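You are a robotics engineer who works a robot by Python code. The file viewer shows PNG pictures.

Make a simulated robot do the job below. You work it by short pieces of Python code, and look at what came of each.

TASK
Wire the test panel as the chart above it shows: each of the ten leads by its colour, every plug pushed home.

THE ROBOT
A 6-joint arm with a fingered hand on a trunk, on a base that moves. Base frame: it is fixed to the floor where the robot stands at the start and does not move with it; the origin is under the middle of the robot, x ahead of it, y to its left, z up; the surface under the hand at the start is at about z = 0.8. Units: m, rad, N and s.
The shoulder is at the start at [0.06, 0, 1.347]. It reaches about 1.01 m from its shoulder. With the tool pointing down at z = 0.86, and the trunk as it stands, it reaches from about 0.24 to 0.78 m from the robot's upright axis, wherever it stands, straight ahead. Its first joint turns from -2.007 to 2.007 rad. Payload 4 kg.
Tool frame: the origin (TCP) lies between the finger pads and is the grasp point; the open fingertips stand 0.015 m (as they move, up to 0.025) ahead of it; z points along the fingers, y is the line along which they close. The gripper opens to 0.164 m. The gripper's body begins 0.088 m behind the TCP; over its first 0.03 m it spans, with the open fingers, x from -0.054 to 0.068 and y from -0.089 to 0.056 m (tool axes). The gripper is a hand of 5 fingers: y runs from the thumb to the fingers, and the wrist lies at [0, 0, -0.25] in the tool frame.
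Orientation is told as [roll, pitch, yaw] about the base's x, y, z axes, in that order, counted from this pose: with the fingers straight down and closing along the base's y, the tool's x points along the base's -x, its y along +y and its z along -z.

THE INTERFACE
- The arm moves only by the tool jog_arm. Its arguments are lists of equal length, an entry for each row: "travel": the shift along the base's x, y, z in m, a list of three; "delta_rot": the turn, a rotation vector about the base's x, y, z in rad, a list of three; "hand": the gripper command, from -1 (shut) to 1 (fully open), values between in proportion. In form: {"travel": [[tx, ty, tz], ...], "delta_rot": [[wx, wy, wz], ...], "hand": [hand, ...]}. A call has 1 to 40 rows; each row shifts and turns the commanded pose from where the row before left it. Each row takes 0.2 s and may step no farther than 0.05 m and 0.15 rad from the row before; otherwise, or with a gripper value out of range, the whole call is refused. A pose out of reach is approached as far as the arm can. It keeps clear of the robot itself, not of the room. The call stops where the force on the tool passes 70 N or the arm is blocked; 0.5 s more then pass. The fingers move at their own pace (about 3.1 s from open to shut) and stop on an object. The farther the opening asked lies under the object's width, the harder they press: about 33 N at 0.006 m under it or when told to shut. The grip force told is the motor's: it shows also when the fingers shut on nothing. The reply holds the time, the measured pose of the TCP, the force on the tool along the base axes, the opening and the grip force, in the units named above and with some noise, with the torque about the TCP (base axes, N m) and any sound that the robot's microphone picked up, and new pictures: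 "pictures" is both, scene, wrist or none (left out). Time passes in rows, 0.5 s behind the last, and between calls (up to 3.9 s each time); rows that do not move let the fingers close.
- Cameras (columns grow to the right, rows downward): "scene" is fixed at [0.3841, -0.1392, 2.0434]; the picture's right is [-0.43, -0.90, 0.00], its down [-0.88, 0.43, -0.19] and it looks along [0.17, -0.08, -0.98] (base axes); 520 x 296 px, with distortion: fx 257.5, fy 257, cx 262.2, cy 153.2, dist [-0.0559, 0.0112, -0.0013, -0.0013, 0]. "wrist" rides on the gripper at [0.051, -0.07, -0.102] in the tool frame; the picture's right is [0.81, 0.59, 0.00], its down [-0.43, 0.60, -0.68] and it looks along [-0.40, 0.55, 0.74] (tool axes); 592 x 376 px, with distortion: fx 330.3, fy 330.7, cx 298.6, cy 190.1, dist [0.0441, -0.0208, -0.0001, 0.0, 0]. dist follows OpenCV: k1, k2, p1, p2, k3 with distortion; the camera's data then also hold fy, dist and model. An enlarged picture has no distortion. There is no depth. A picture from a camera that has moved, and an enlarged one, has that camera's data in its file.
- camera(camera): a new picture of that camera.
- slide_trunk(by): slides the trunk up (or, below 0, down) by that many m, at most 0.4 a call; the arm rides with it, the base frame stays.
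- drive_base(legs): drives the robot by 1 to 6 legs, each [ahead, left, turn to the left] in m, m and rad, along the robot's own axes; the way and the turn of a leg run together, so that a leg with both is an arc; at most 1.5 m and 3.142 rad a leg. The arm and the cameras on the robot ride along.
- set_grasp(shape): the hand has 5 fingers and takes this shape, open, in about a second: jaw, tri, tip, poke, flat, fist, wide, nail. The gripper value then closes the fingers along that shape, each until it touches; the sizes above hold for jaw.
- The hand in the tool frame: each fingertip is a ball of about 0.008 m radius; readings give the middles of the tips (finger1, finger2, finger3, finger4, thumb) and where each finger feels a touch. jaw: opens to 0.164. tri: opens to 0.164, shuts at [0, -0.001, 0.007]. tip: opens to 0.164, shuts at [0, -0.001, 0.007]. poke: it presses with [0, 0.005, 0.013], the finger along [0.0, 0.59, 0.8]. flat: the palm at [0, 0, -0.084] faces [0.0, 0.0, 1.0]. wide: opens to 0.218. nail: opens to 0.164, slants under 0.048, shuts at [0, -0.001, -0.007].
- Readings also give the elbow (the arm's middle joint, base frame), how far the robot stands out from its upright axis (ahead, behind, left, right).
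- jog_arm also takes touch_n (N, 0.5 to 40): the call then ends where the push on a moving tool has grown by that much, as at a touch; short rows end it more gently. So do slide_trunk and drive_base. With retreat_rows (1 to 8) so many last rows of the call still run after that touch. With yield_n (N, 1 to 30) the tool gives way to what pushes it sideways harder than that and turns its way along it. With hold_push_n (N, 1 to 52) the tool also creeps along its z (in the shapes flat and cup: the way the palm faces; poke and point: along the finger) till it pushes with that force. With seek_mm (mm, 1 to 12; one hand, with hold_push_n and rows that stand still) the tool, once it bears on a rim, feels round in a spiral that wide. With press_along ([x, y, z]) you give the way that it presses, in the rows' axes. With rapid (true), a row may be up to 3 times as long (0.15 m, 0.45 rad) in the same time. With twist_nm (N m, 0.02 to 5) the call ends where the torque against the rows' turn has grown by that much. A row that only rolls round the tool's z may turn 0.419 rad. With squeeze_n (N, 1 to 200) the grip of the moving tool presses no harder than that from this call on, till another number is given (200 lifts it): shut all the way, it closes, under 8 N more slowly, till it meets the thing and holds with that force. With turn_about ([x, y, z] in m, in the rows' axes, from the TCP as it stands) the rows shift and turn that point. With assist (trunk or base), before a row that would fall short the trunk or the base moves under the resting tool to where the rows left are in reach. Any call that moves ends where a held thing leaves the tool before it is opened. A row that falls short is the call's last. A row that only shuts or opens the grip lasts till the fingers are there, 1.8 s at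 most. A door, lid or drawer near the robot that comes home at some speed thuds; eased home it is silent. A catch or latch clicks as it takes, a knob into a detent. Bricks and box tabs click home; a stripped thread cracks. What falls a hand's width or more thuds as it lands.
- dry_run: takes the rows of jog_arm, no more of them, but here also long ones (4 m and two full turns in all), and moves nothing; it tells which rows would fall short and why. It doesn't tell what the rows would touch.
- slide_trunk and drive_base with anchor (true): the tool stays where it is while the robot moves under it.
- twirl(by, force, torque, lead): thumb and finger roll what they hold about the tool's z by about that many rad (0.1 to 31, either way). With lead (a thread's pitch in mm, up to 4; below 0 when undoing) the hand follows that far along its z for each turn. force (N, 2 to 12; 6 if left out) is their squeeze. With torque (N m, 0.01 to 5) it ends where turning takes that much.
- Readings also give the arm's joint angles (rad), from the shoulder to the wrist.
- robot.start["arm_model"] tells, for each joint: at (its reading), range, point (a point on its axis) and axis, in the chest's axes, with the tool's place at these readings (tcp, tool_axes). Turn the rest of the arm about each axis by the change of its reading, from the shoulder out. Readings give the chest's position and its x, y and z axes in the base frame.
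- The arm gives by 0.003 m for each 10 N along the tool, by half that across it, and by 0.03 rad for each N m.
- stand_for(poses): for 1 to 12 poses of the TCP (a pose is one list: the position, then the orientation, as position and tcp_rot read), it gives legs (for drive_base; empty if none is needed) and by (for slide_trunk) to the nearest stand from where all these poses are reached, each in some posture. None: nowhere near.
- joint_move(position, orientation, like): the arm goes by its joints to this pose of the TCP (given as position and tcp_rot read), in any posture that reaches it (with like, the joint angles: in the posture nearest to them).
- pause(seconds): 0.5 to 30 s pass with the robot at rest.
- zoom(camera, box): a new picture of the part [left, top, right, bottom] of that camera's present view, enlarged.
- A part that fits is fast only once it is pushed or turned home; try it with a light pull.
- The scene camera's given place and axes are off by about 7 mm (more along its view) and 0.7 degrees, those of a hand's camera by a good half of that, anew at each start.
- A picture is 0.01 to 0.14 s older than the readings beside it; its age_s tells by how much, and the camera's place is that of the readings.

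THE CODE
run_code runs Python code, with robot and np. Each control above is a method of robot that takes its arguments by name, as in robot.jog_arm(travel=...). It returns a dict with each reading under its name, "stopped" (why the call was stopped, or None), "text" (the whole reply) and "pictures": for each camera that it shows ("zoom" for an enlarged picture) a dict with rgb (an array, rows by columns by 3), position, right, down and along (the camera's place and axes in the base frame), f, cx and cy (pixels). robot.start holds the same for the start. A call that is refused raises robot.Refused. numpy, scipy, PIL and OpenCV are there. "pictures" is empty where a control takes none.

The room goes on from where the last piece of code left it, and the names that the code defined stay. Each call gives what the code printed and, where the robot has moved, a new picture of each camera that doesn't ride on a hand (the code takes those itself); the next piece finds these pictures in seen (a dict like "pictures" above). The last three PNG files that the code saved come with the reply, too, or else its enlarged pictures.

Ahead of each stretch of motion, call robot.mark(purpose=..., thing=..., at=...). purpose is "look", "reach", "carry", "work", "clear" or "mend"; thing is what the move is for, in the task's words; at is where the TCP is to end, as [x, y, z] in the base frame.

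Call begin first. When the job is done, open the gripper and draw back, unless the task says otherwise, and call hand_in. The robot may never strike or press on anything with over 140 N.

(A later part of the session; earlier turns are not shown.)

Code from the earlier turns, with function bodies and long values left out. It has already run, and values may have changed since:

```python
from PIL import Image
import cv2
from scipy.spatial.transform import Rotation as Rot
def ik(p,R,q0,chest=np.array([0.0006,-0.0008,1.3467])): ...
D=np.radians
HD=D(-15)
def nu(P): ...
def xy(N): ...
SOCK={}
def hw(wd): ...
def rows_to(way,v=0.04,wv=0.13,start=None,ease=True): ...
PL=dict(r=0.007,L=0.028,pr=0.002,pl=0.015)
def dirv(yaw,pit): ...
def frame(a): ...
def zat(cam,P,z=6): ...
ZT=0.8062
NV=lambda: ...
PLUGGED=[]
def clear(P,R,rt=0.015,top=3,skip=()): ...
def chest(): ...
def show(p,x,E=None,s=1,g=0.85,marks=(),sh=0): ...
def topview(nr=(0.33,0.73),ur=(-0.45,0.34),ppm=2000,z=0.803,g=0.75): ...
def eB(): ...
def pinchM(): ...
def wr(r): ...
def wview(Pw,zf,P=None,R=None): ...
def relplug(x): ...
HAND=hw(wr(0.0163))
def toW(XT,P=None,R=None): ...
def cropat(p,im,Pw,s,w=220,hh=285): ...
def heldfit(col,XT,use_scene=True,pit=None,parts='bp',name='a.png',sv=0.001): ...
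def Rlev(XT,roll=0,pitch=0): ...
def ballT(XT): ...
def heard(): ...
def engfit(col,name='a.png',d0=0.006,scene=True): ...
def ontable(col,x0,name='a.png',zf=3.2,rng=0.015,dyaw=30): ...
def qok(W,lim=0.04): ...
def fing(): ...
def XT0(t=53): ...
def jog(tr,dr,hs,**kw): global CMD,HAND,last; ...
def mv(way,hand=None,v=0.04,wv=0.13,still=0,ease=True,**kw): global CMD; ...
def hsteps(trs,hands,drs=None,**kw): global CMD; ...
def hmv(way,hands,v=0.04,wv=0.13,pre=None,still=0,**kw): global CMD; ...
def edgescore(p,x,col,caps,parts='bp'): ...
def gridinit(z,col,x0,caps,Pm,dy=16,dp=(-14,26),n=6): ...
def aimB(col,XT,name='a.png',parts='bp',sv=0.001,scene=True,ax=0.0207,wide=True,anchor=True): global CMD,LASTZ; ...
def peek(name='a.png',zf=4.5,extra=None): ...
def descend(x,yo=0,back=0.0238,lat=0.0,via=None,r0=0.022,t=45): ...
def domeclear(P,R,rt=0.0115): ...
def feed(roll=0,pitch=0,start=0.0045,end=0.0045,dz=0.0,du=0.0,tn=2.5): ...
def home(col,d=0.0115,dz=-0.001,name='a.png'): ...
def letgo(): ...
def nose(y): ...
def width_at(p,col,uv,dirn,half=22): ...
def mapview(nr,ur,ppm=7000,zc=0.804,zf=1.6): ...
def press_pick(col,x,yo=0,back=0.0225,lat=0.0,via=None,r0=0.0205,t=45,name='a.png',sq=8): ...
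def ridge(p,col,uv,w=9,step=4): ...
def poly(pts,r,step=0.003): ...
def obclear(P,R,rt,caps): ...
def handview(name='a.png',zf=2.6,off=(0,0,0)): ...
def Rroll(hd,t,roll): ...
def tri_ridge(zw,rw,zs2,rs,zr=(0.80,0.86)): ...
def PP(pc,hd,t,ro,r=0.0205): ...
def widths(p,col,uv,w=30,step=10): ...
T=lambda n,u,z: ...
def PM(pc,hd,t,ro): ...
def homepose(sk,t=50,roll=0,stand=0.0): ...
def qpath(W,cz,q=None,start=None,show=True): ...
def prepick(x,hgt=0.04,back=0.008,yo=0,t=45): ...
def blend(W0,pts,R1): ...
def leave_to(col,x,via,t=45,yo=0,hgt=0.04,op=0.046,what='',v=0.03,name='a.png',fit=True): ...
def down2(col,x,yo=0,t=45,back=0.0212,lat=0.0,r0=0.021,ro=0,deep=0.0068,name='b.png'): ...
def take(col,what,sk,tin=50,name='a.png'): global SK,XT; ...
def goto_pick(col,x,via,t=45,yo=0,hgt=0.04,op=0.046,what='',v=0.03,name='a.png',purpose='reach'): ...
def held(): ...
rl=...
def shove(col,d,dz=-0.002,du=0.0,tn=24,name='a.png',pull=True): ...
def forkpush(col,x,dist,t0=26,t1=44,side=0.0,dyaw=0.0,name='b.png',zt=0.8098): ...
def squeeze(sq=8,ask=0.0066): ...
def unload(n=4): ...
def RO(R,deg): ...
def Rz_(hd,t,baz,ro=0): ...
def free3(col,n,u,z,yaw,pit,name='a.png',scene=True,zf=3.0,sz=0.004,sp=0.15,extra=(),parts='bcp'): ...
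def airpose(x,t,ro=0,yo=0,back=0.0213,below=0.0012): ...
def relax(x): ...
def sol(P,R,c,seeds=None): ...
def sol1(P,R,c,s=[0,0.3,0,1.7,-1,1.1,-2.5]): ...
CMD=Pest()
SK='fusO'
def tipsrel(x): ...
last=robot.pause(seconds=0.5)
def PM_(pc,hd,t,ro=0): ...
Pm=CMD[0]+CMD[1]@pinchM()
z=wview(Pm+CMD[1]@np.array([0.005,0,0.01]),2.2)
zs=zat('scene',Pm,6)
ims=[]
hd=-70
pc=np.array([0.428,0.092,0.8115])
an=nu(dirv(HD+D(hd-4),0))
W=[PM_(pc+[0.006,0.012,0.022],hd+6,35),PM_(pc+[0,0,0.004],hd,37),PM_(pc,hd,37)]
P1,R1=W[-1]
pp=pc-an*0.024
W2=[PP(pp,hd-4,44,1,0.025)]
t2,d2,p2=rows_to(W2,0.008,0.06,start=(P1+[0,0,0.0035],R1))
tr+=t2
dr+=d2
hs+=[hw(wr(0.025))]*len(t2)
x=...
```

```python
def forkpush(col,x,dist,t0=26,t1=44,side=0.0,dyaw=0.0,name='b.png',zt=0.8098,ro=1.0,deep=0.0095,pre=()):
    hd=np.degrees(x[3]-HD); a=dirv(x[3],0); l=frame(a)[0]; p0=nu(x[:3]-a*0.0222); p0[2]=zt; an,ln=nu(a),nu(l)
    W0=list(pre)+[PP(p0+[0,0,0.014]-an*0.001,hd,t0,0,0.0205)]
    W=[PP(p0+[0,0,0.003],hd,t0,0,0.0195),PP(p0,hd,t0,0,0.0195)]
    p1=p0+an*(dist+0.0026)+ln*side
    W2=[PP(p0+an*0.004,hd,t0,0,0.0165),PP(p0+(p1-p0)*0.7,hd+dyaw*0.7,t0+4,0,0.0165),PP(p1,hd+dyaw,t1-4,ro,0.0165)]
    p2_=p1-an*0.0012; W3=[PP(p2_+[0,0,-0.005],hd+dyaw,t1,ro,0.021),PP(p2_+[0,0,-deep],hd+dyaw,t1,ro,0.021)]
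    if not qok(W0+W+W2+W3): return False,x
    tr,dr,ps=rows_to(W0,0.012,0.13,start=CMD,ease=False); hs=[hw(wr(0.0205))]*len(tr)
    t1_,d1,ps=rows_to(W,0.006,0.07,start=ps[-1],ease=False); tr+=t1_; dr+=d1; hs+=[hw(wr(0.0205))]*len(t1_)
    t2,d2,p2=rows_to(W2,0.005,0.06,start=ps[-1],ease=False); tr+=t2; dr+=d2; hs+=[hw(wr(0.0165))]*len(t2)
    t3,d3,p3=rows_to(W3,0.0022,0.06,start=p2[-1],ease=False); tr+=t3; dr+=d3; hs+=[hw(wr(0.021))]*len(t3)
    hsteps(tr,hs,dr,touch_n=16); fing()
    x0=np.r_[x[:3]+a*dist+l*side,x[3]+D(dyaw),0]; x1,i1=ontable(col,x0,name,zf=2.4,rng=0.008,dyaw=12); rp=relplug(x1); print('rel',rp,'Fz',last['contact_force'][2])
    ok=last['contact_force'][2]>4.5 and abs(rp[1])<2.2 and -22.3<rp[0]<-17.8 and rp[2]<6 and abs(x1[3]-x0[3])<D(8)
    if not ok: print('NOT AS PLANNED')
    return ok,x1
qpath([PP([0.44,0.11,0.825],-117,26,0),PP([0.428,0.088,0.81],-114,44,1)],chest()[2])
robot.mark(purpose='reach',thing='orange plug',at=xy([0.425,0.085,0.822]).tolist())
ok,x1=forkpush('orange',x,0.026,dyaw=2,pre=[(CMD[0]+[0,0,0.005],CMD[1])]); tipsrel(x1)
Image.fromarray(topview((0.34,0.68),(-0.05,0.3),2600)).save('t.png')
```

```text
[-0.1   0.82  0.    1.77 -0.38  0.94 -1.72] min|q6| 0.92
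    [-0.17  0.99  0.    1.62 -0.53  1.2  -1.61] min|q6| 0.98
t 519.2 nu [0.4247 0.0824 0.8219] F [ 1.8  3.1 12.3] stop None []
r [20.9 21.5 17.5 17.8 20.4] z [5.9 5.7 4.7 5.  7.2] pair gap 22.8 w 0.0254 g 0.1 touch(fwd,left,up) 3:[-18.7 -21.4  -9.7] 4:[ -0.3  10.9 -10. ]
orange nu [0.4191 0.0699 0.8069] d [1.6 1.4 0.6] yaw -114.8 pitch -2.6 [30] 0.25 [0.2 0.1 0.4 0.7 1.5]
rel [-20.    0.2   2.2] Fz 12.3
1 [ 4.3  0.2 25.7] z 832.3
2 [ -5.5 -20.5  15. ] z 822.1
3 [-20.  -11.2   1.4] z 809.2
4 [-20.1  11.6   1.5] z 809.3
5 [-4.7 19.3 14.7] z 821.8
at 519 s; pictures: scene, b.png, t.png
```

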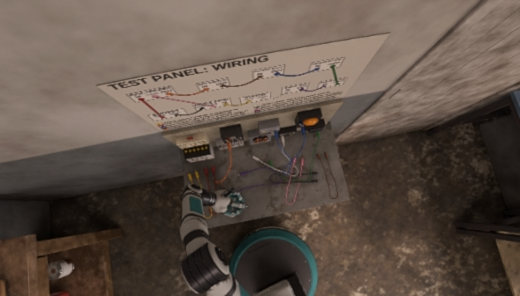

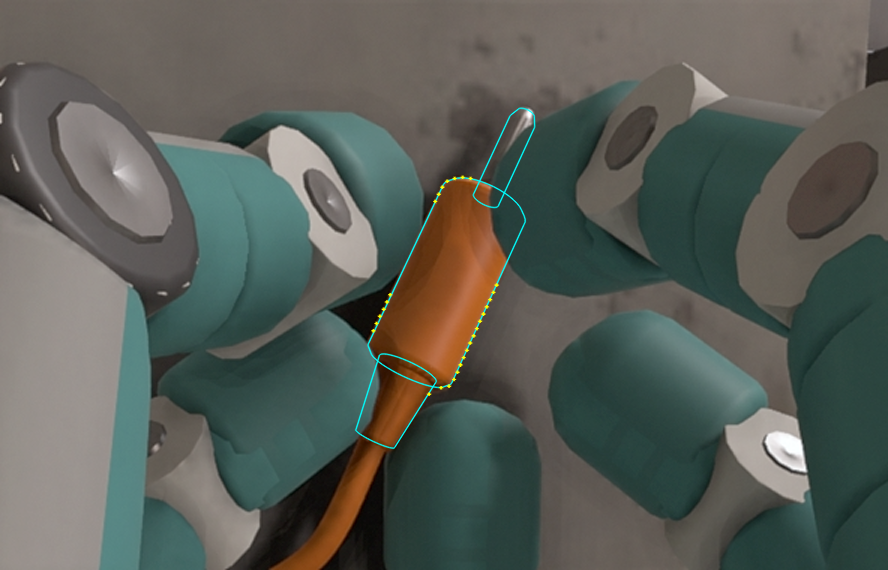

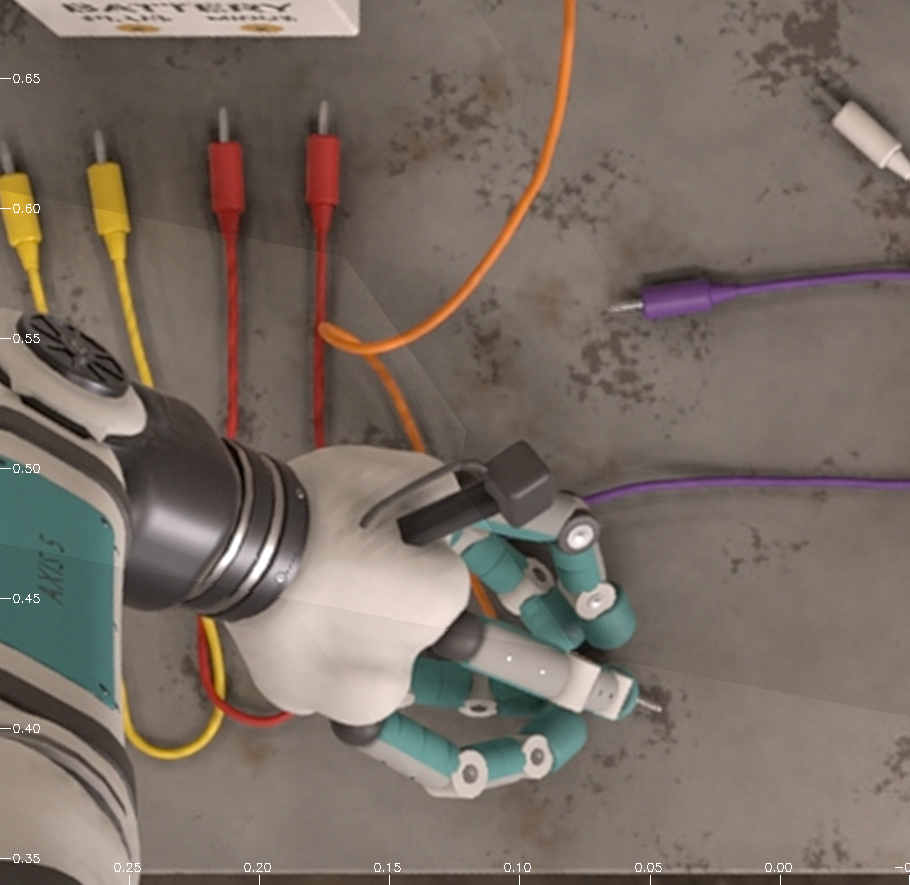

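```python
ok=squeeze()
if ok and last['width']>0.0108:
    robot.mark(purpose='carry',thing='orange plug to fuse box OUT',at=(SOCK[SK]-NV()*0.05).tolist())
    unload(); XT=heldfit('orange',XT0(47),True,name='a.png'); print('in-hand pitch',round(np.degrees(np.arcsin(XT[5])),1))
else: handview('a.png')
```

```text
t 520.5 nu [0.4227 0.0817 0.8167] F [1.2 2.1 7.2] stop None []
r [ 8.5 12.7 10.3 10.7 11. ] z [3.1 5.9 5.  5.2 5.4] pair gap 16.1 w 0.0112 g 8.2 touch(fwd,left,up) 3:[ 2.7 -5.5  1.3] 4:[ 2.   6.4 -1.2]
t 522.3 nu [0.423  0.0811 0.8311] F [ 0.2 -0.4  0.6] stop None []
r [ 8.5 12.7 10.3 11.  11. ] z [3.1 5.9 5.  5.3 5.4] pair gap 16.5 w 0.0097 g 7.7 touch(fwd,left,up) 3:[ 1.3 -6.4  0.4] 4:[2.1 5.7 0.3]
held: yaw -113.0 pitch -13.2 pinch [-19.8   0.4  -0.3] [31, 58] 0.63 [0.4 0.1 0.7 0.4 0.9] [-0.7  0.3  0. ]
in-hand pitch 57.4
at 522 s; pictures: scene, a.png
```

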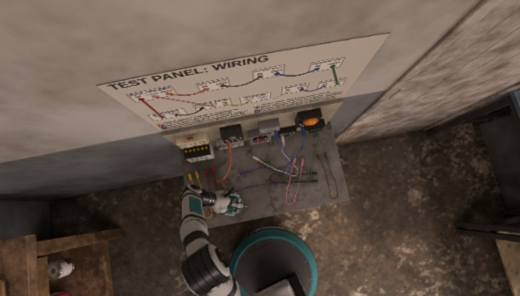

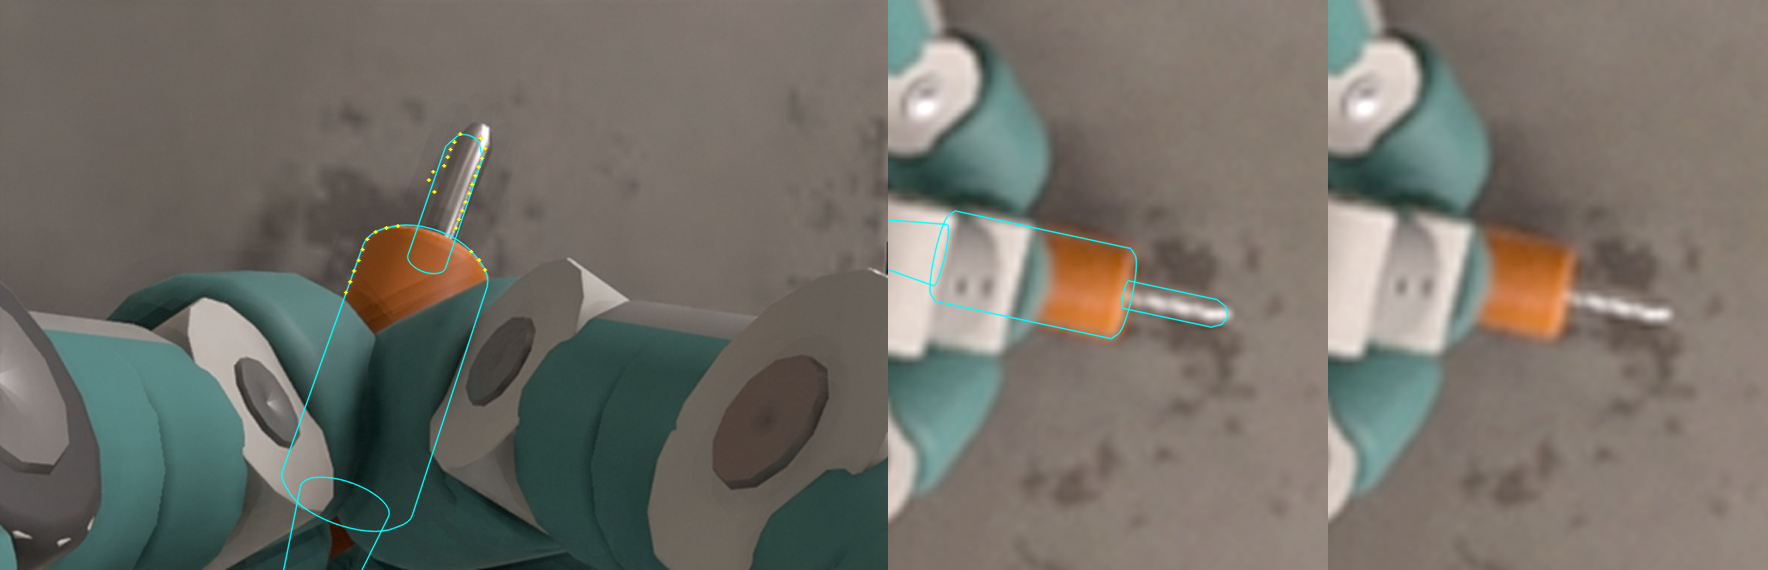

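```python
def carry(col,sk,via,stand=0.0088,v=0.03,roll=0,hand=None,wv=0.1,test=False,**kw):
    global SK,XT,rl
    SK=sk; Ri=Rlev(XT,roll); tg=SOCK[SK]-NV()*stand-Ri@ballT(XT)
    S=Rot.from_matrix(Ri@CMD[1].T).as_rotvec(); pts=[CMD[0]]+[xy(p) for p in via]+[tg-NV()*0.018,tg]
    L=np.r_[0,np.cumsum(np.linalg.norm(np.diff(pts,axis=0),axis=1))]; W=[(p,Rot.from_rotvec(S*min(1,l/L[-2])).as_matrix()@CMD[1]) for p,l in zip(pts[1:],L[1:])]
    print('clear',min(clear(P,R,0.012,1)[0] for P,R in rows_to(W,0.02,0.1,start=CMD)[2][2:]),'home',clear(SOCK[SK]-NV()*0.030-Ri@pinchM(),Ri,0.0113,2))
    if test: qpath(W+[(tg+NV()*0.03,Ri)],chest()[2]); return W
    if not qok(W+[(tg+NV()*0.03,Ri)]): return False
    mv(W,hand=hand,v=v,wv=wv,**kw); fing(); return not last['stopped']
via=[[0.428,0.092,0.88],[0.45,0.13,0.965],[0.53,0.165,1.025]]
for ro in (-12,-22): W=carry('orange','fusO',via,0.0135,roll=D(ro),test=True)
```

```text
clear (37.1, 'fus', 'f1.0') home [(9.6, 'fus', 'f1.0'), (41.7, 'board', 'f1.0')]
    [-0.26  0.85  0.    1.76 -0.7   1.2  -1.68] min|q6| 1.2
    [-0.41  0.62  0.    1.97 -1.02  1.15 -1.87] min|q6| 1.15
    [-0.37  0.46  0.    2.08 -1.5   0.91 -2.12] min|q6| 0.91
    [-0.16  0.47  0.    2.08 -2.16  0.58 -2.07] min|q6| 0.58
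    [-0.14  0.5   0.    2.02 -2.15  0.56 -2.1 ] min|q6| 0.56
    [-0.12  0.56  0.    1.92 -2.13  0.52 -2.15] min|q6| 0.52
clear (37.1, 'fus', 'f1.0') home [(9.6, 'fus', 'f1.0'), (41.7, 'board', 'f1.0')]
    [-0.26  0.86  0.    1.74 -0.69  1.23 -1.7 ] min|q6| 1.21
    [-0.42  0.66  0.    1.92 -1.01  1.22 -1.93] min|q6| 1.22
    [-0.4   0.52  0.    2.02 -1.46  1.01 -2.24] min|q6| 1.01
    [-0.2   0.51  0.    2.04 -2.02  0.68 -2.31] min|q6| 0.68
    [-0.19  0.54  0.    1.99 -2.01  0.66 -2.34] min|q6| 0.66
    [-0.16  0.59  0.    1.89 -1.99  0.63 -2.39] min|q6| 0.63
at 522 s; pictures: none, as the robot has not moved
```

```python
W=carry('orange','fusO',via,0.0135,roll=D(-10),test=True)
f0=0.35; P_=CMD[0]+(W[0][0]-CMD[0])*f0; R_=Rot.from_rotvec(Rot.from_matrix(W[0][1]@CMD[1].T).as_rotvec()*f0).as_matrix()@CMD[1]
mv([(P_,R_)],hand=hw(0.003),v=0.012,ease=False,squeeze_n=8); fing()
if held() and last['grasp_force']>5:
    mv(W,v=0.028,wv=0.12); fing()
    if held(): XT,rl=aimB('orange',XT)
else: handview('a.png')
```

```text
clear (37.1, 'fus', 'f1.0') home [(9.6, 'fus', 'f1.0'), (41.7, 'board', 'f1.0')]
    [-0.26  0.84  0.    1.76 -0.7   1.19 -1.68] min|q6| 1.19
    [-0.41  0.61  0.    1.97 -1.03  1.14 -1.86] min|q6| 1.14
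    [-0.37  0.45  0.    2.09 -1.51  0.89 -2.1 ] min|q6| 0.89
    [-0.15  0.47  0.    2.08 -2.2   0.56 -2.02] min|q6| 0.56
    [-0.13  0.5   0.    2.03 -2.19  0.54 -2.04] min|q6| 0.54
    [-0.11  0.55  0.    1.93 -2.16  0.5  -2.1 ] min|q6| 0.5
t 523.1 nu [0.4246 0.0844 0.8486] err [-0.1 -0.6  0.4] F [ 0.3 -0.3 -0.6] stop None []
r [ 8.5 12.7 10.3 10.6 11.2] z [3.1 5.9 5.  5.4 6.5] pair gap 15.3 w 0.009 g 8.1 touch(fwd,left,up) 3:[ 3.4 -4.8 -0.1] 4:[ 1.8  6.5 -1. ]
t 527.5 nu [0.6307 0.1635 1.0234] err [ 0.3 -0.2 -0.7] F [ 0.6  0.2 -0.4] stop None []
r [ 8.5 12.7 10.3 10.6 11.2] z [3.1 5.9 5.  5.4 6.5] pair gap 15.3 w 0.0089 g 7.9 touch(fwd,left,up) 3:[ 2.3 -5.4  0.5] 4:[ 2.2  6.3 -0.3]
cands [(np.float64(37.9), [3.5, 7.9]), (np.float64(37.9), [3.5, 7.9]), (np.float64(37.6), [3.6, 8.1]), (np.float64(36.2), [2.4, 6.3]), (np.float64(22.7), [4.2, 8.6])]
ring [-0.7 -2.6  1. ] 96 scene [-0.1  0.  -0. ] 0.93 | ball rel [-12.    3.7   0.6] yaw 4.0 pitch 8.9 pinch [-20.5   1.6   4.6] [40, 59] 0.28 [0.2 0.2 0.3 0.4 0.6] sh [ 0.3 -0.   0.1]
at 528 s; pictures: scene, a.png
```

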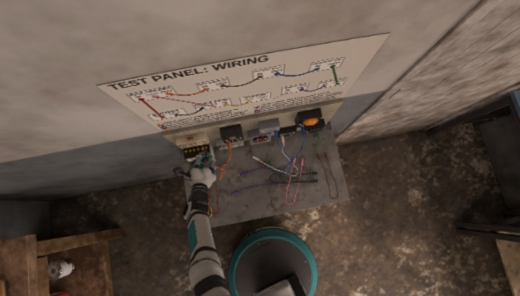

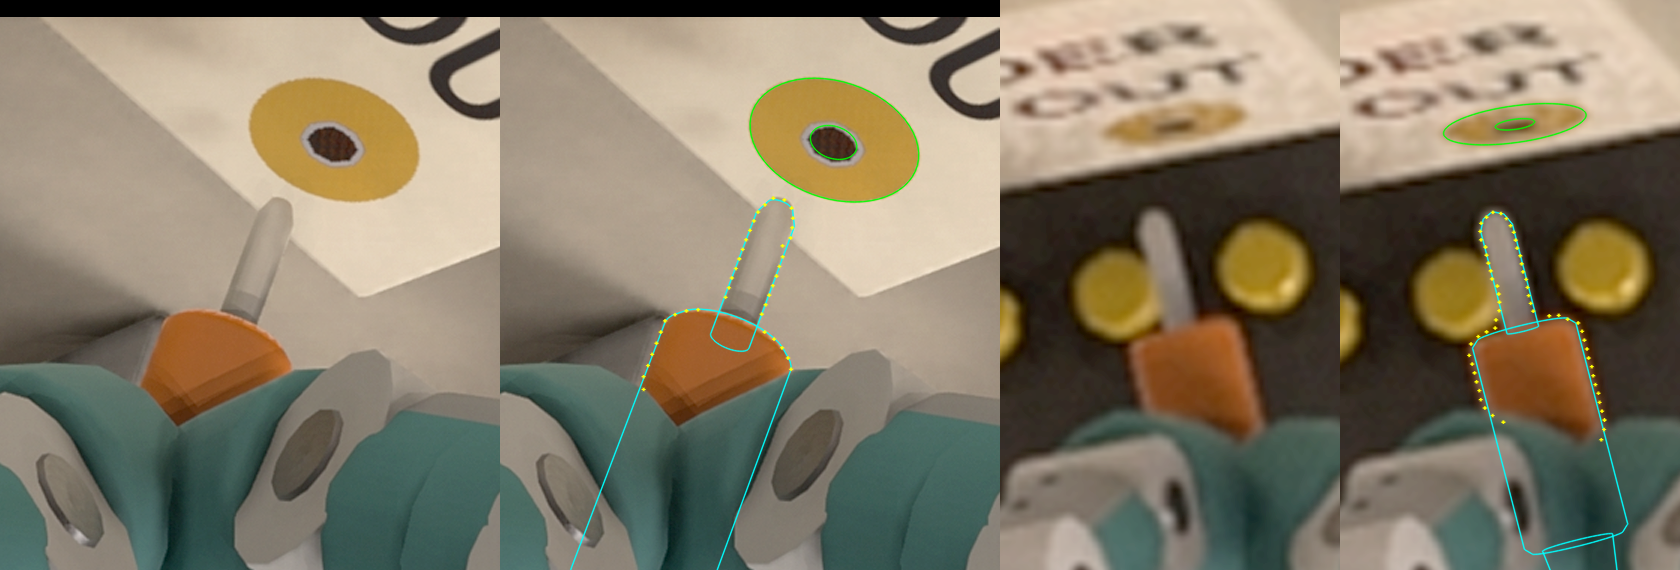

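```python
robot.mark(purpose='work',thing='orange plug into fuse box OUT',at=(CMD[0]+NV()*0.026).tolist())
feed(D(-10),D(3)); held(); g,xe=engfit('orange','a.png',0.009)
```

```text
t 530.7 nu [0.6456 0.163  1.0279] F [ 0.1 -0.5  0.5] stop stopped in row 12: the force on the tool changed by as much  []
r [ 8.5 12.7 10.3 10.6 11.2] z [3.1 5.9 5.  5.4 6.5] pair gap 15.3 w 0.0089 g 8.5 touch(fwd,left,up) 3:[ 3.3 -5.9 -1.1] 4:[ 2.4  6.7 -0.4]
ball [ 1.4 -2.1  0.9]
gap 9.6 yaw -0.2 pitch 1.9 pinch rel [-42.4   1.3   2.8] ring [-1.4 -2.2  0.5] 83 [15, 25] [0.2 0.3 0.5 0.9 1.3]
at 531 s; pictures: scene, a.png
```

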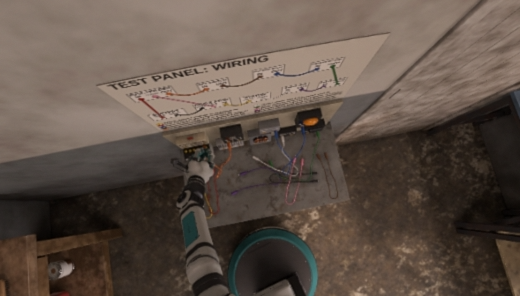

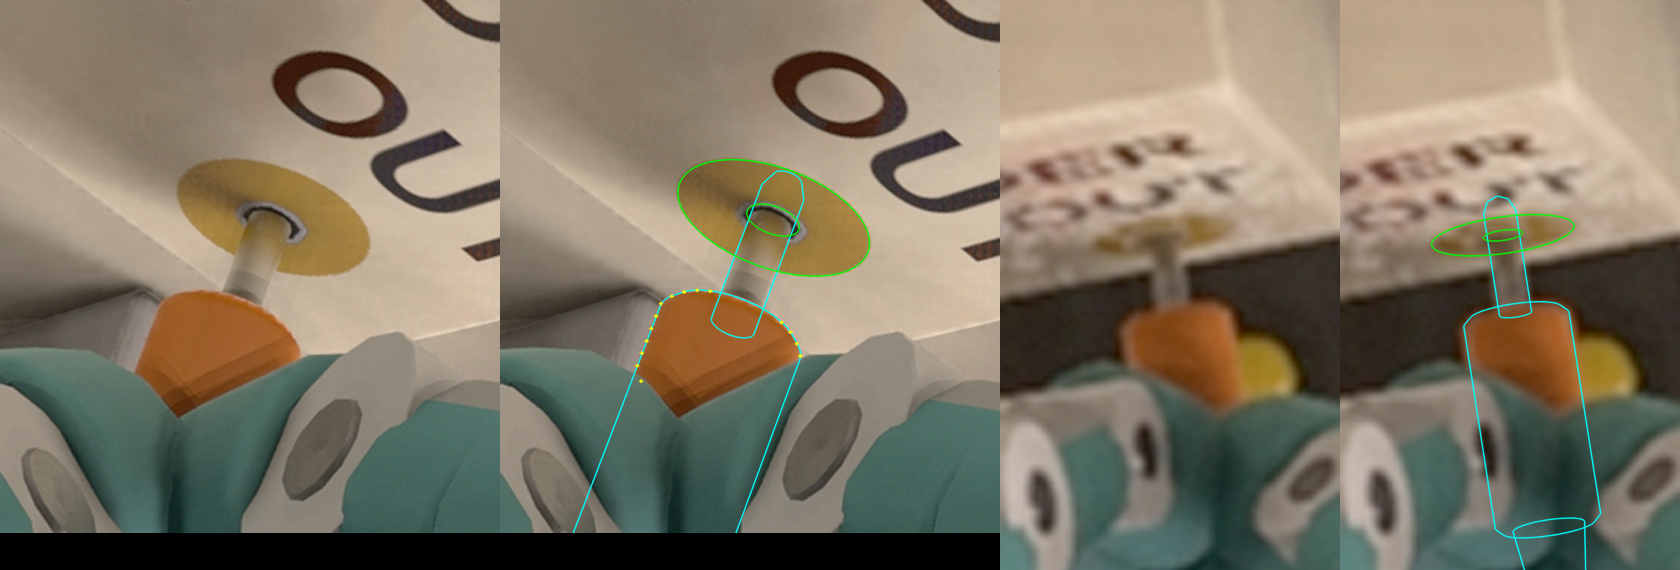

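```python
sn=shove('orange',0.0165,-0.003,-0.0008); print(sn,last['text'])
```

```text
t 534.6 nu [0.6521 0.1629 1.0257] err [-10.    0.7   0.8] F [-22.6  -0.    2.8] stop None []
r [ 7.7 10.9 12.4 11.9 11.2] z [4.  6.3 5.6 5.7 6.5] pair gap 16.4 w 0.009 g 7.8 touch(fwd,left,up) 3:[ 3.9 -3.6 -1.3] 4:[ 3.9  6.  -2.2]
gap 6.9 yaw 0.9 pitch 5.8 pinch rel [-38.2   0.2  -1.9] ring [ 0.  -2.1  1.4] 69 [12, 21] [0.2 0.3 0.5 1.1 1.5]
False time_s: 534.6
position: [0.6725, -0.0041, 1.0258]
tcp_rot: [-0.125, 0.89, 2.53]
contact_force: [-21.9, 5.6, 2.8]
ft_torque: [0.06, 0.32, -0.06]
width: 0.009
grasp_force: 7.8
shape: jaw
fingertips: [[0.0075, -0.0016, 0.004], [0.0067, 0.0086, 0.0063], [-0.0049, 0.0114, 0.0056], [-0.0113, -0.0037, 0.0057], [-0.0001, -0.0112, 0.0065]]
touch: [-, -, [-0.0052, 0.0067, 0.0093], [-0.0088, -0.0022, 0.0099], -]
joint angles: [-0.12, 0.534, 0.0, 1.878, -1.745, 0.442, -2.468]
elbow: [0.1987, 0.0425, 1.4576]
joints allow a turn about the tool's z of: [5.411, -0.524]
trunk travel left (down, up): [-0.7, 0.29]
robot x, y, heading: [-0.0744, 0.0161, -0.0]
stands out: [0.766, 0.336, 0.308, 0.308]
chest position: [-0.0736, 0.0194, 1.1719]
chest axes: [[1.0, 0.0003, 0.0013], [-0.0003, 1.0, -0.0018], [-0.0013, 0.0018, 1.0]]
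at 535 s; pictures: scene, a.png
```

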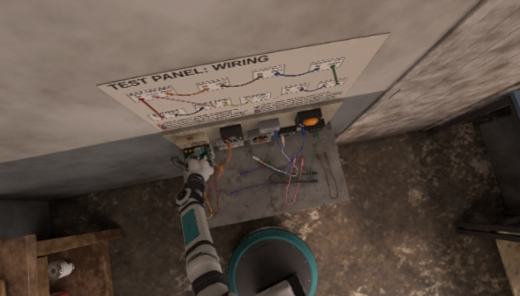

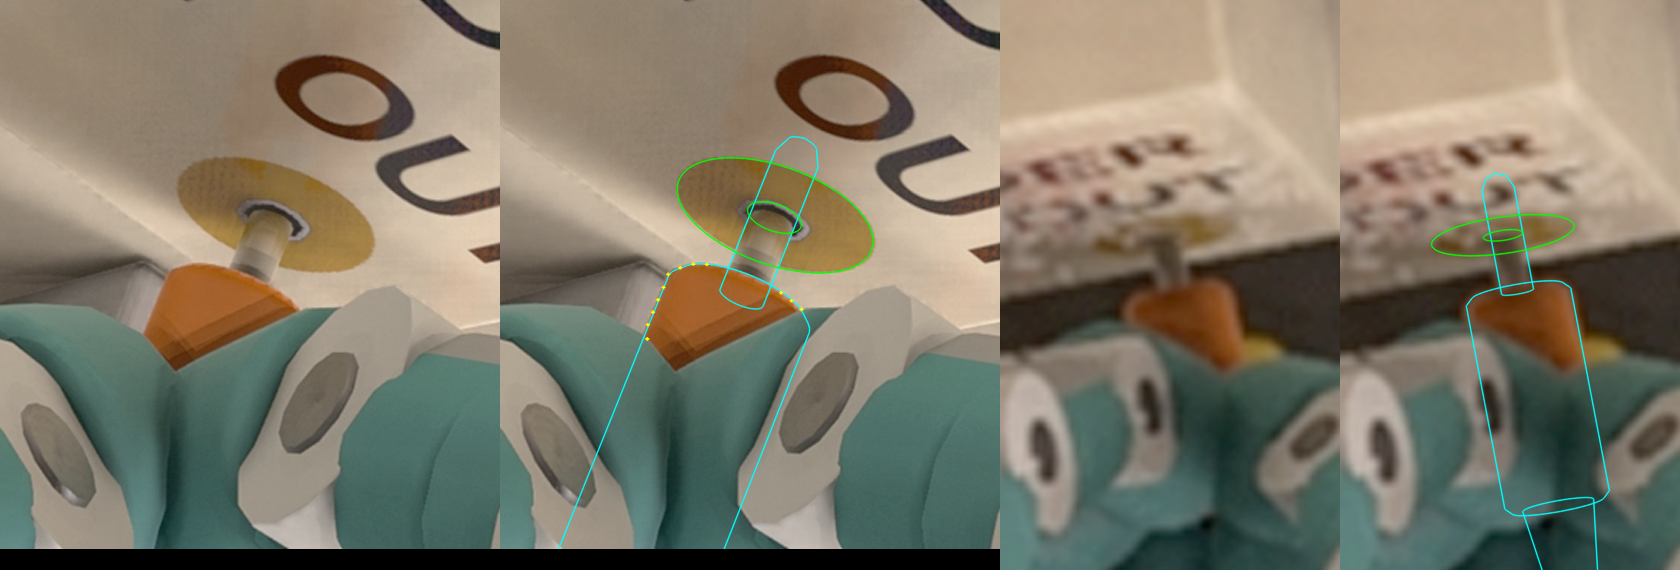

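```python
mv([(CMD[0]+xy([-0.003,0,0.0032]),CMD[1])],v=0.002,ease=False); fing(); sn=bool(heard())
g,xe=engfit('orange','a.png',0.005)
```

```text
t 538.0 nu [0.6519 0.1629 1.0266] err [-7.2  0.7 -1.5] F [-16.2   1.   -0.9] stop None []
r [ 7.8 10.9 11.8 11.9 11.2] z [4.7 6.3 5.7 5.7 6.5] pair gap 16.2 w 0.0085 g 4.8 touch(fwd,left,up) 3:[ 3.2 -4.5 -1.8] 4:[ 3.6  4.9 -4.9]
gap 6.5 yaw 1.2 pitch 4.4 pinch rel [-37.2  -0.3   0.2] ring [-0.9 -1.5  0.4] 72 [11, 20] [0.2 0.3 0.5 1.1 1.5]
at 538 s; pictures: scene, a.png
```

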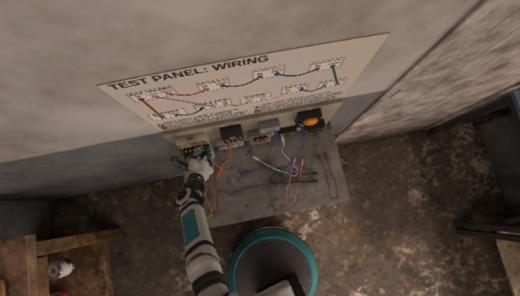

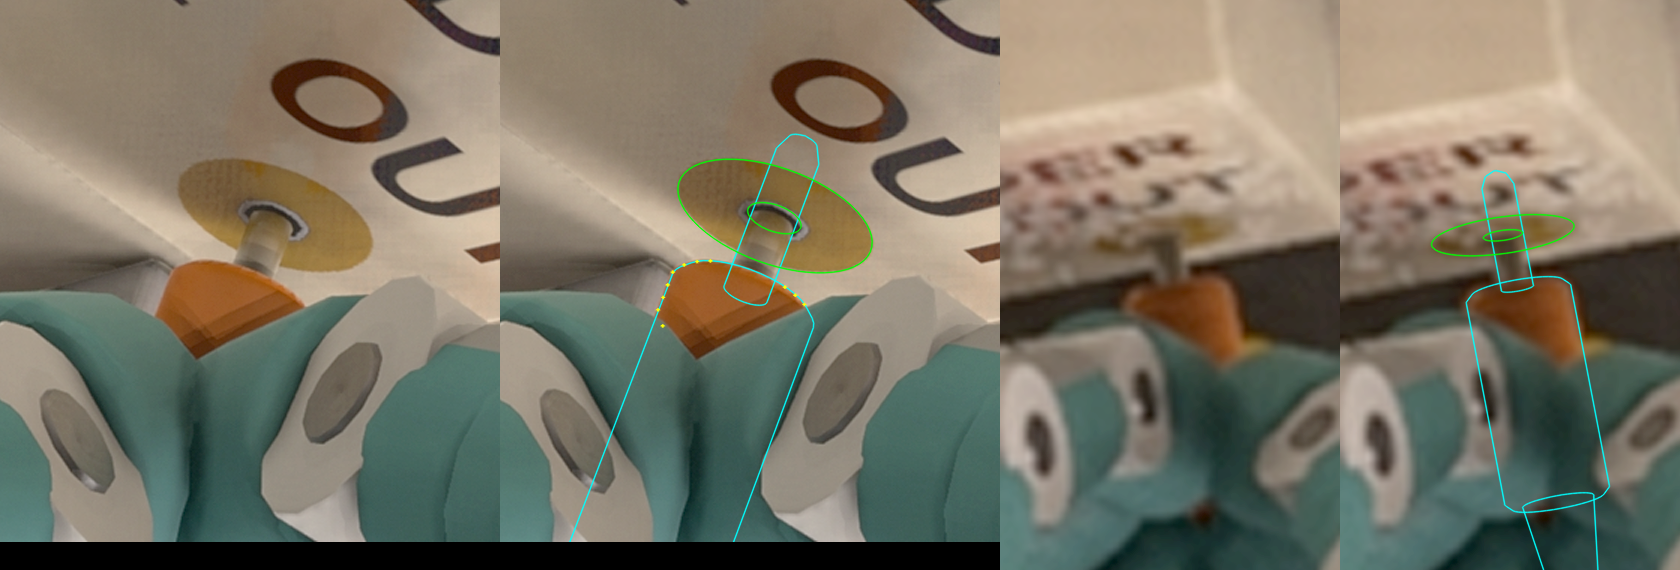

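```python
def regrip(back,sink,ask=0.003):
    global CMD
    P0=CMD[0].copy(); R0=CMD[1]
    tr=[-NV()*back*0.5,-NV()*back*0.5,[0,0,-sink*0.5],[0,0,-sink*0.5],[0,0,0],[0,0,0],[0,0,0]]; hs=[HAND,HAND,hw(0.019),hw(0.019),hw(ask),hw(ask),hw(ask)]
    hsteps(tr,hs,squeeze_n=8); fing(); return held()
robot.mark(purpose='mend',thing='orange plug, new grip in the socket',at=(CMD[0]-NV()*0.009).tolist())
ok=regrip(0.0092,0.0045); g,xe=engfit('orange','a.png',0.0065)
```

```text
t 540.9 nu [0.6492 0.1632 1.0241] F [-1.2  0.1  0.9] stop None []
r [10.8 10.3 13.8 11.5 10.1] z [6.7 7.3 7.6 7.1 6.8] pair gap 15.8 w 0.0043 g 7.0 touch(fwd,left,up) 1:[14.6  0.6 10.5] 2:[ 9.3 -3.8  7.7] 3:[ 1.5 -4.   3.4] 4:[2.7 4.2 3.6] 5:[8.8 5.7 8.1]
gap 6.2 yaw 1.2 pitch 1.0 pinch rel [-39.3  -0.3  -4.1] ring [-1.  -1.2  0.1] 77 [14, 19] [0.2 0.3 0.5 1.1 1.6]
at 541 s; pictures: scene, a.png
```

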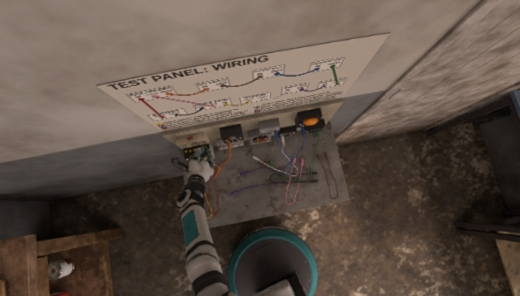

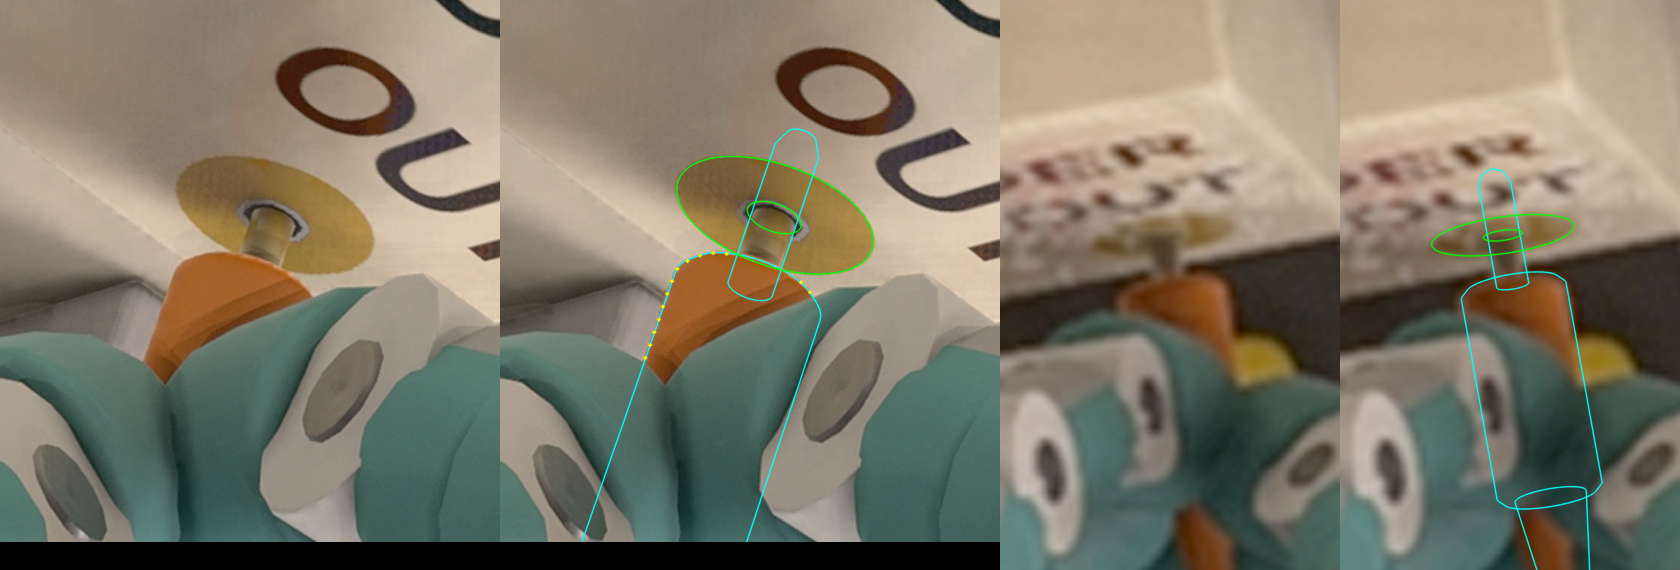

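```python
robot.mark(purpose='work',thing='orange plug into fuse box OUT',at=(CMD[0]+NV()*0.007).tolist())
sn=shove('orange',0.0135,-0.0003,0.0003); print(sn)
```

```text
t 542.4 nu [0.6565 0.163  1.0242] err [-6.2 -0.5  0.3] F [-12.5   1.1   4.1] stop None ['heard: snap']
r [10.7 10.  12.9 11.5  9.3] z [6.4 6.9 7.7 7.1 6.8] pair gap 15.9 w 0.0045 g 8.0 touch(fwd,left,up) 1:[16.2  2.   8.8] 2:[ 6.3 -4.6  6.6] 3:[ 0.5 -3.2  1.6] 4:[1.8 3.5 1.9] 5:[9.7 4.2 7.6]
t 543.4 nu [0.6546 0.1617 1.025 ] err [ 2.1 -1.8  0.2] F [5.3 1.9 0.5] stop None []
r [11.7  9.9 12.9 11.5  9.5] z [5.8 7.4 7.  7.  5.5] pair gap 18.0 w 0.0044 g 8.5 touch(fwd,left,up) 1:[15.6  2.5  8.8] 2:[ 9.2 -4.5  6.5] 3:[ 1.9 -2.5  1.3] 4:[1.3 2.9 1.4] 5:[8.  5.3 7. ]
gap -0.1 yaw 3.1 pitch 1.5 pinch rel [-32.8  -0.4  -2.4] ring [-1.3 -2.5  0.8] 20 [17, 21] [0.1 0.3 0.4 1.3 1.9]
True
at 543 s; pictures: scene, a.png
```

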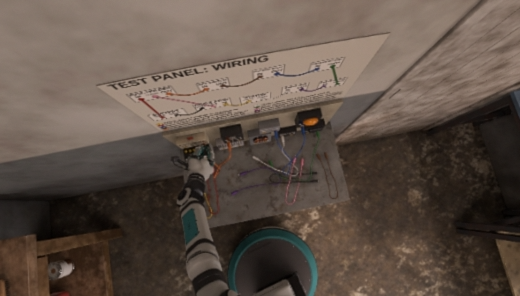

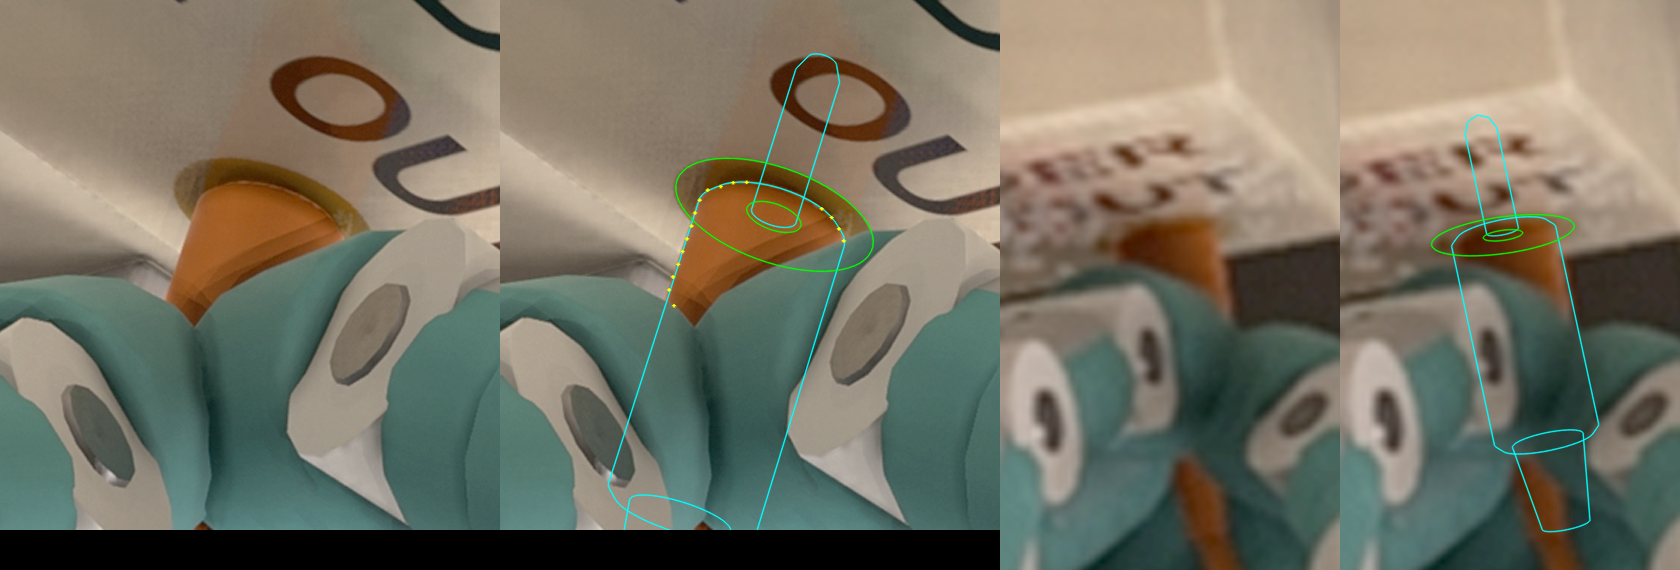

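```python
PLUGGED.append('fusO'); print(PLUGGED)
Image.fromarray(topview((0.35,0.70),(-0.41,0.13),2700)).save('t.png')
Image.fromarray(topview((0.44,0.60),(-0.33,-0.06),5400)).save('t2.png')
```

```text
['coilE', 'spaI', 'lampI', 'flaO', 'keyI', 'fusO']
at 543 s; pictures: t.png, t2.png
```

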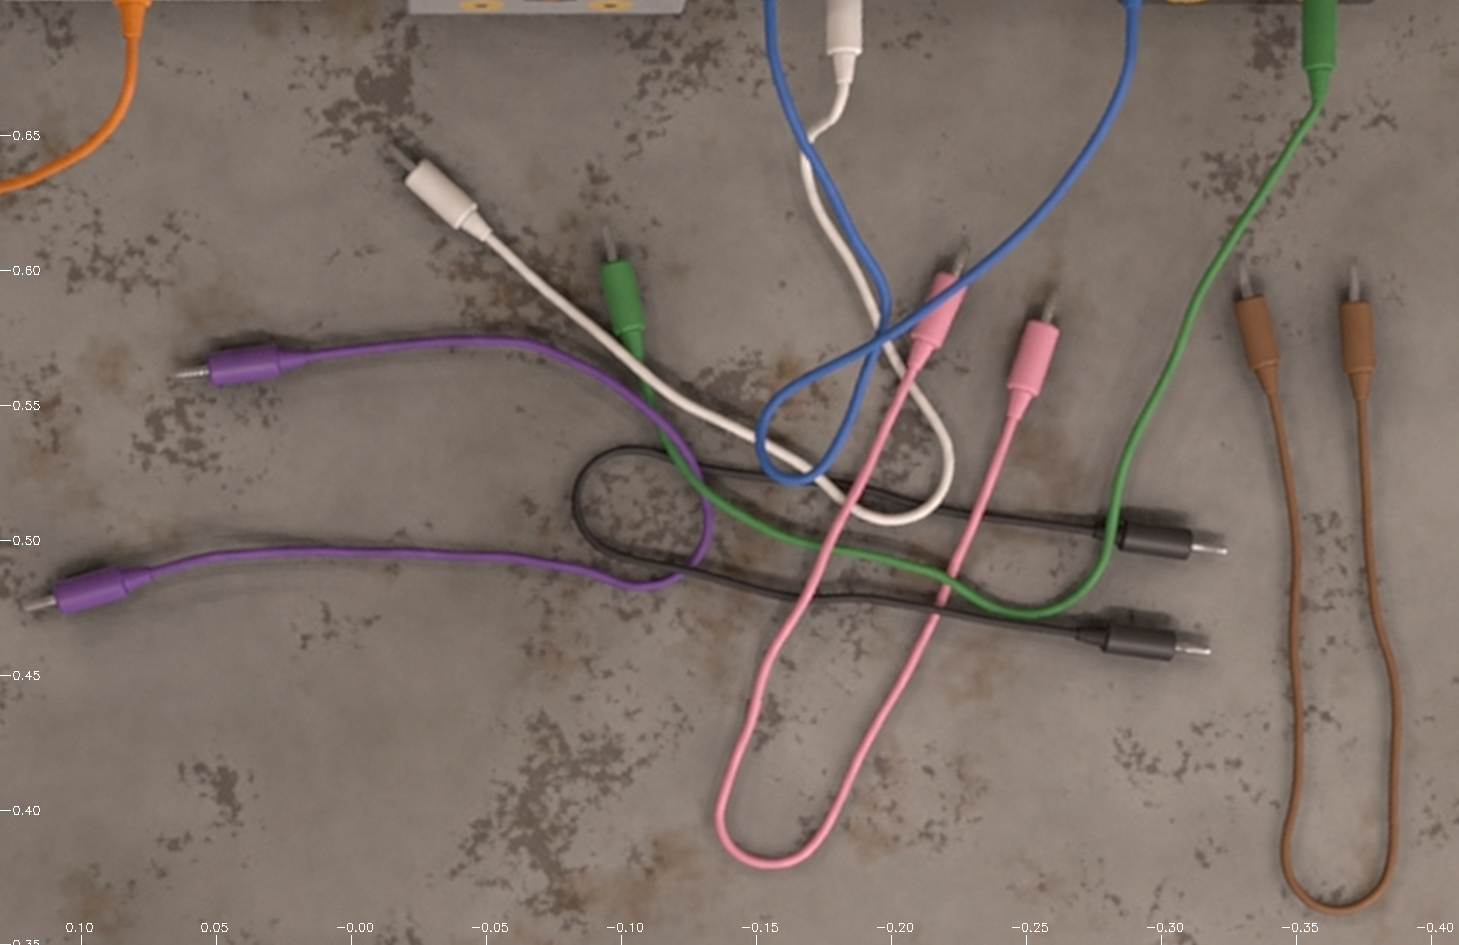

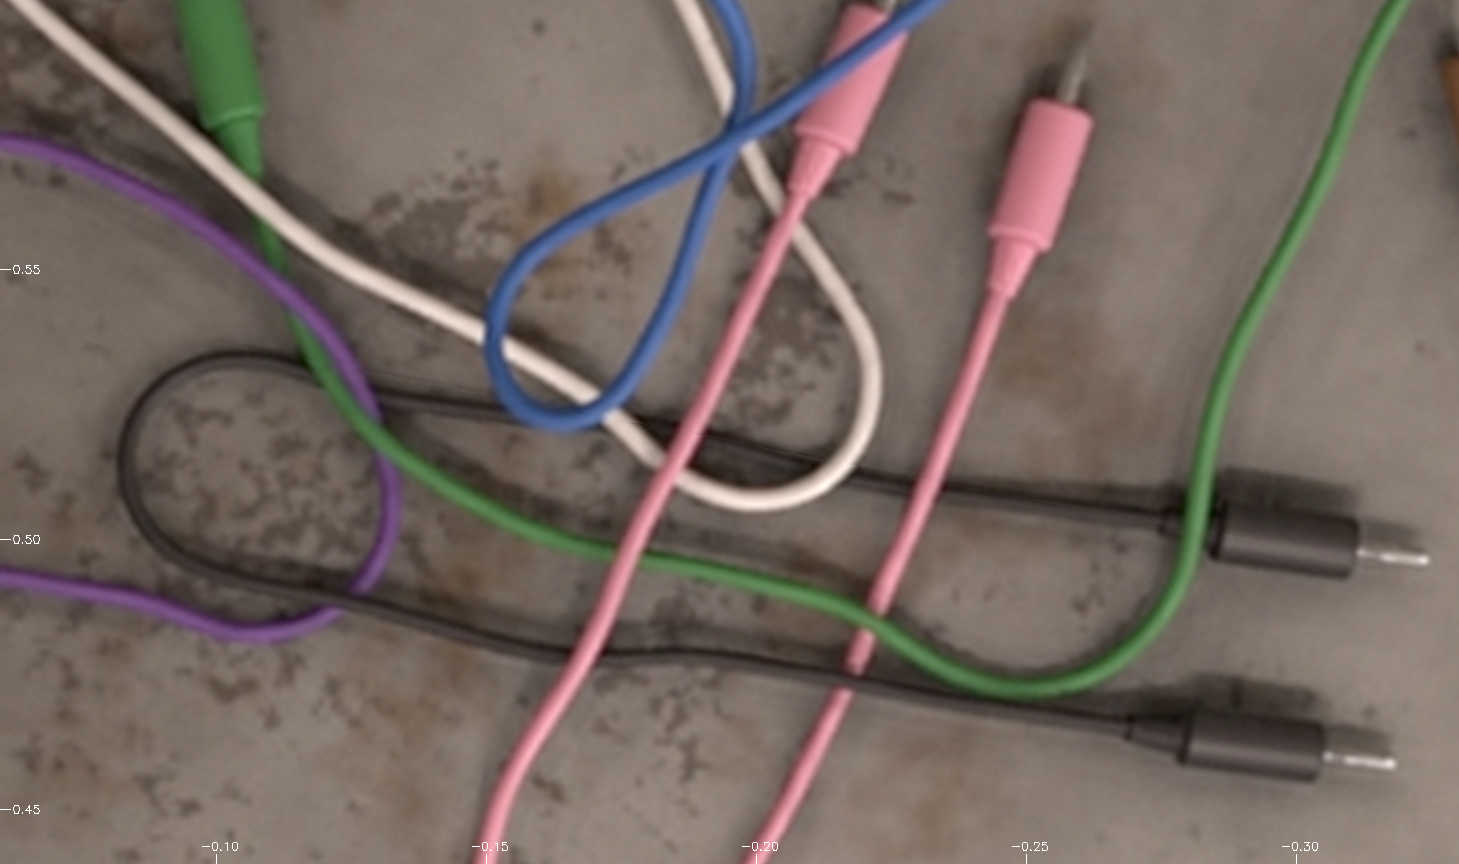

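```python
pre=letgo(); P1=CMD[0]+np.sum([p[0] for p in pre],0); first=(P1+xy([-0.022,0,0.016]),CMD[1])
Ra=Rz_(-14,45,126,-8); Rb_=Rz_(-22,40,72,-4); Rc_=Rz_(-26,35,18,0)
W=[first,(xy([0.55,0.12,1.075]),Ra),(xy([0.49,0.05,1.06]),Rb_),(xy([0.45,-0.03,1.02]),Rc_)]
qpath(W,chest()[2]); qpath(W[-1:],0.81,q=ik(*W[-1],np.array([0,0.5,0,2,-1.5,0.4,0.3]),chest())[0],start=W[-1])
print(min(clear(P,R,0.023,1,skip=('plug_fusO',))[0] for P,R in rows_to(W,0.015,0.1,start=(P1,CMD[1]))[2]))
if qok(W):
    robot.mark(purpose='clear',thing='orange plug in fuse box OUT',at=W[-1][0].tolist())
    hmv(W,[hw(0.034),hw(0.04)],v=0.03,wv=0.148,pre=pre)
    Image.fromarray(topview((0.40,0.72),(-0.05,0.33),2700)).save('t.png')
```

```text
[-0.15  0.41  0.    2.   -1.73  0.47 -2.46] min|q6| 0.46
    [-0.15  0.23  0.    2.12 -1.3   0.55 -2.1 ] min|q6| 0.48
    [-0.04  0.09  0.    2.3  -1.19  0.5  -1.17] min|q6| 0.5
    [ 0.2   0.06  0.    2.43 -1.23  0.3  -0.25] min|q6| 0.3
    [ 0.2  -0.3   0.    1.8  -0.31  1.11 -1.32] min|q6| 1.11
(25.3, 'fus', 'f1.0')
t 549.2 nu [ 0.45   -0.0322  1.0204] err [-0.  -2.2  0.4] F [0.6 0.8 1.1] stop None [] q [0.202, 0.056, 0.0, 2.431, -1.222, 0.297, -0.26]
at 549 s; pictures: scene, t.png
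```

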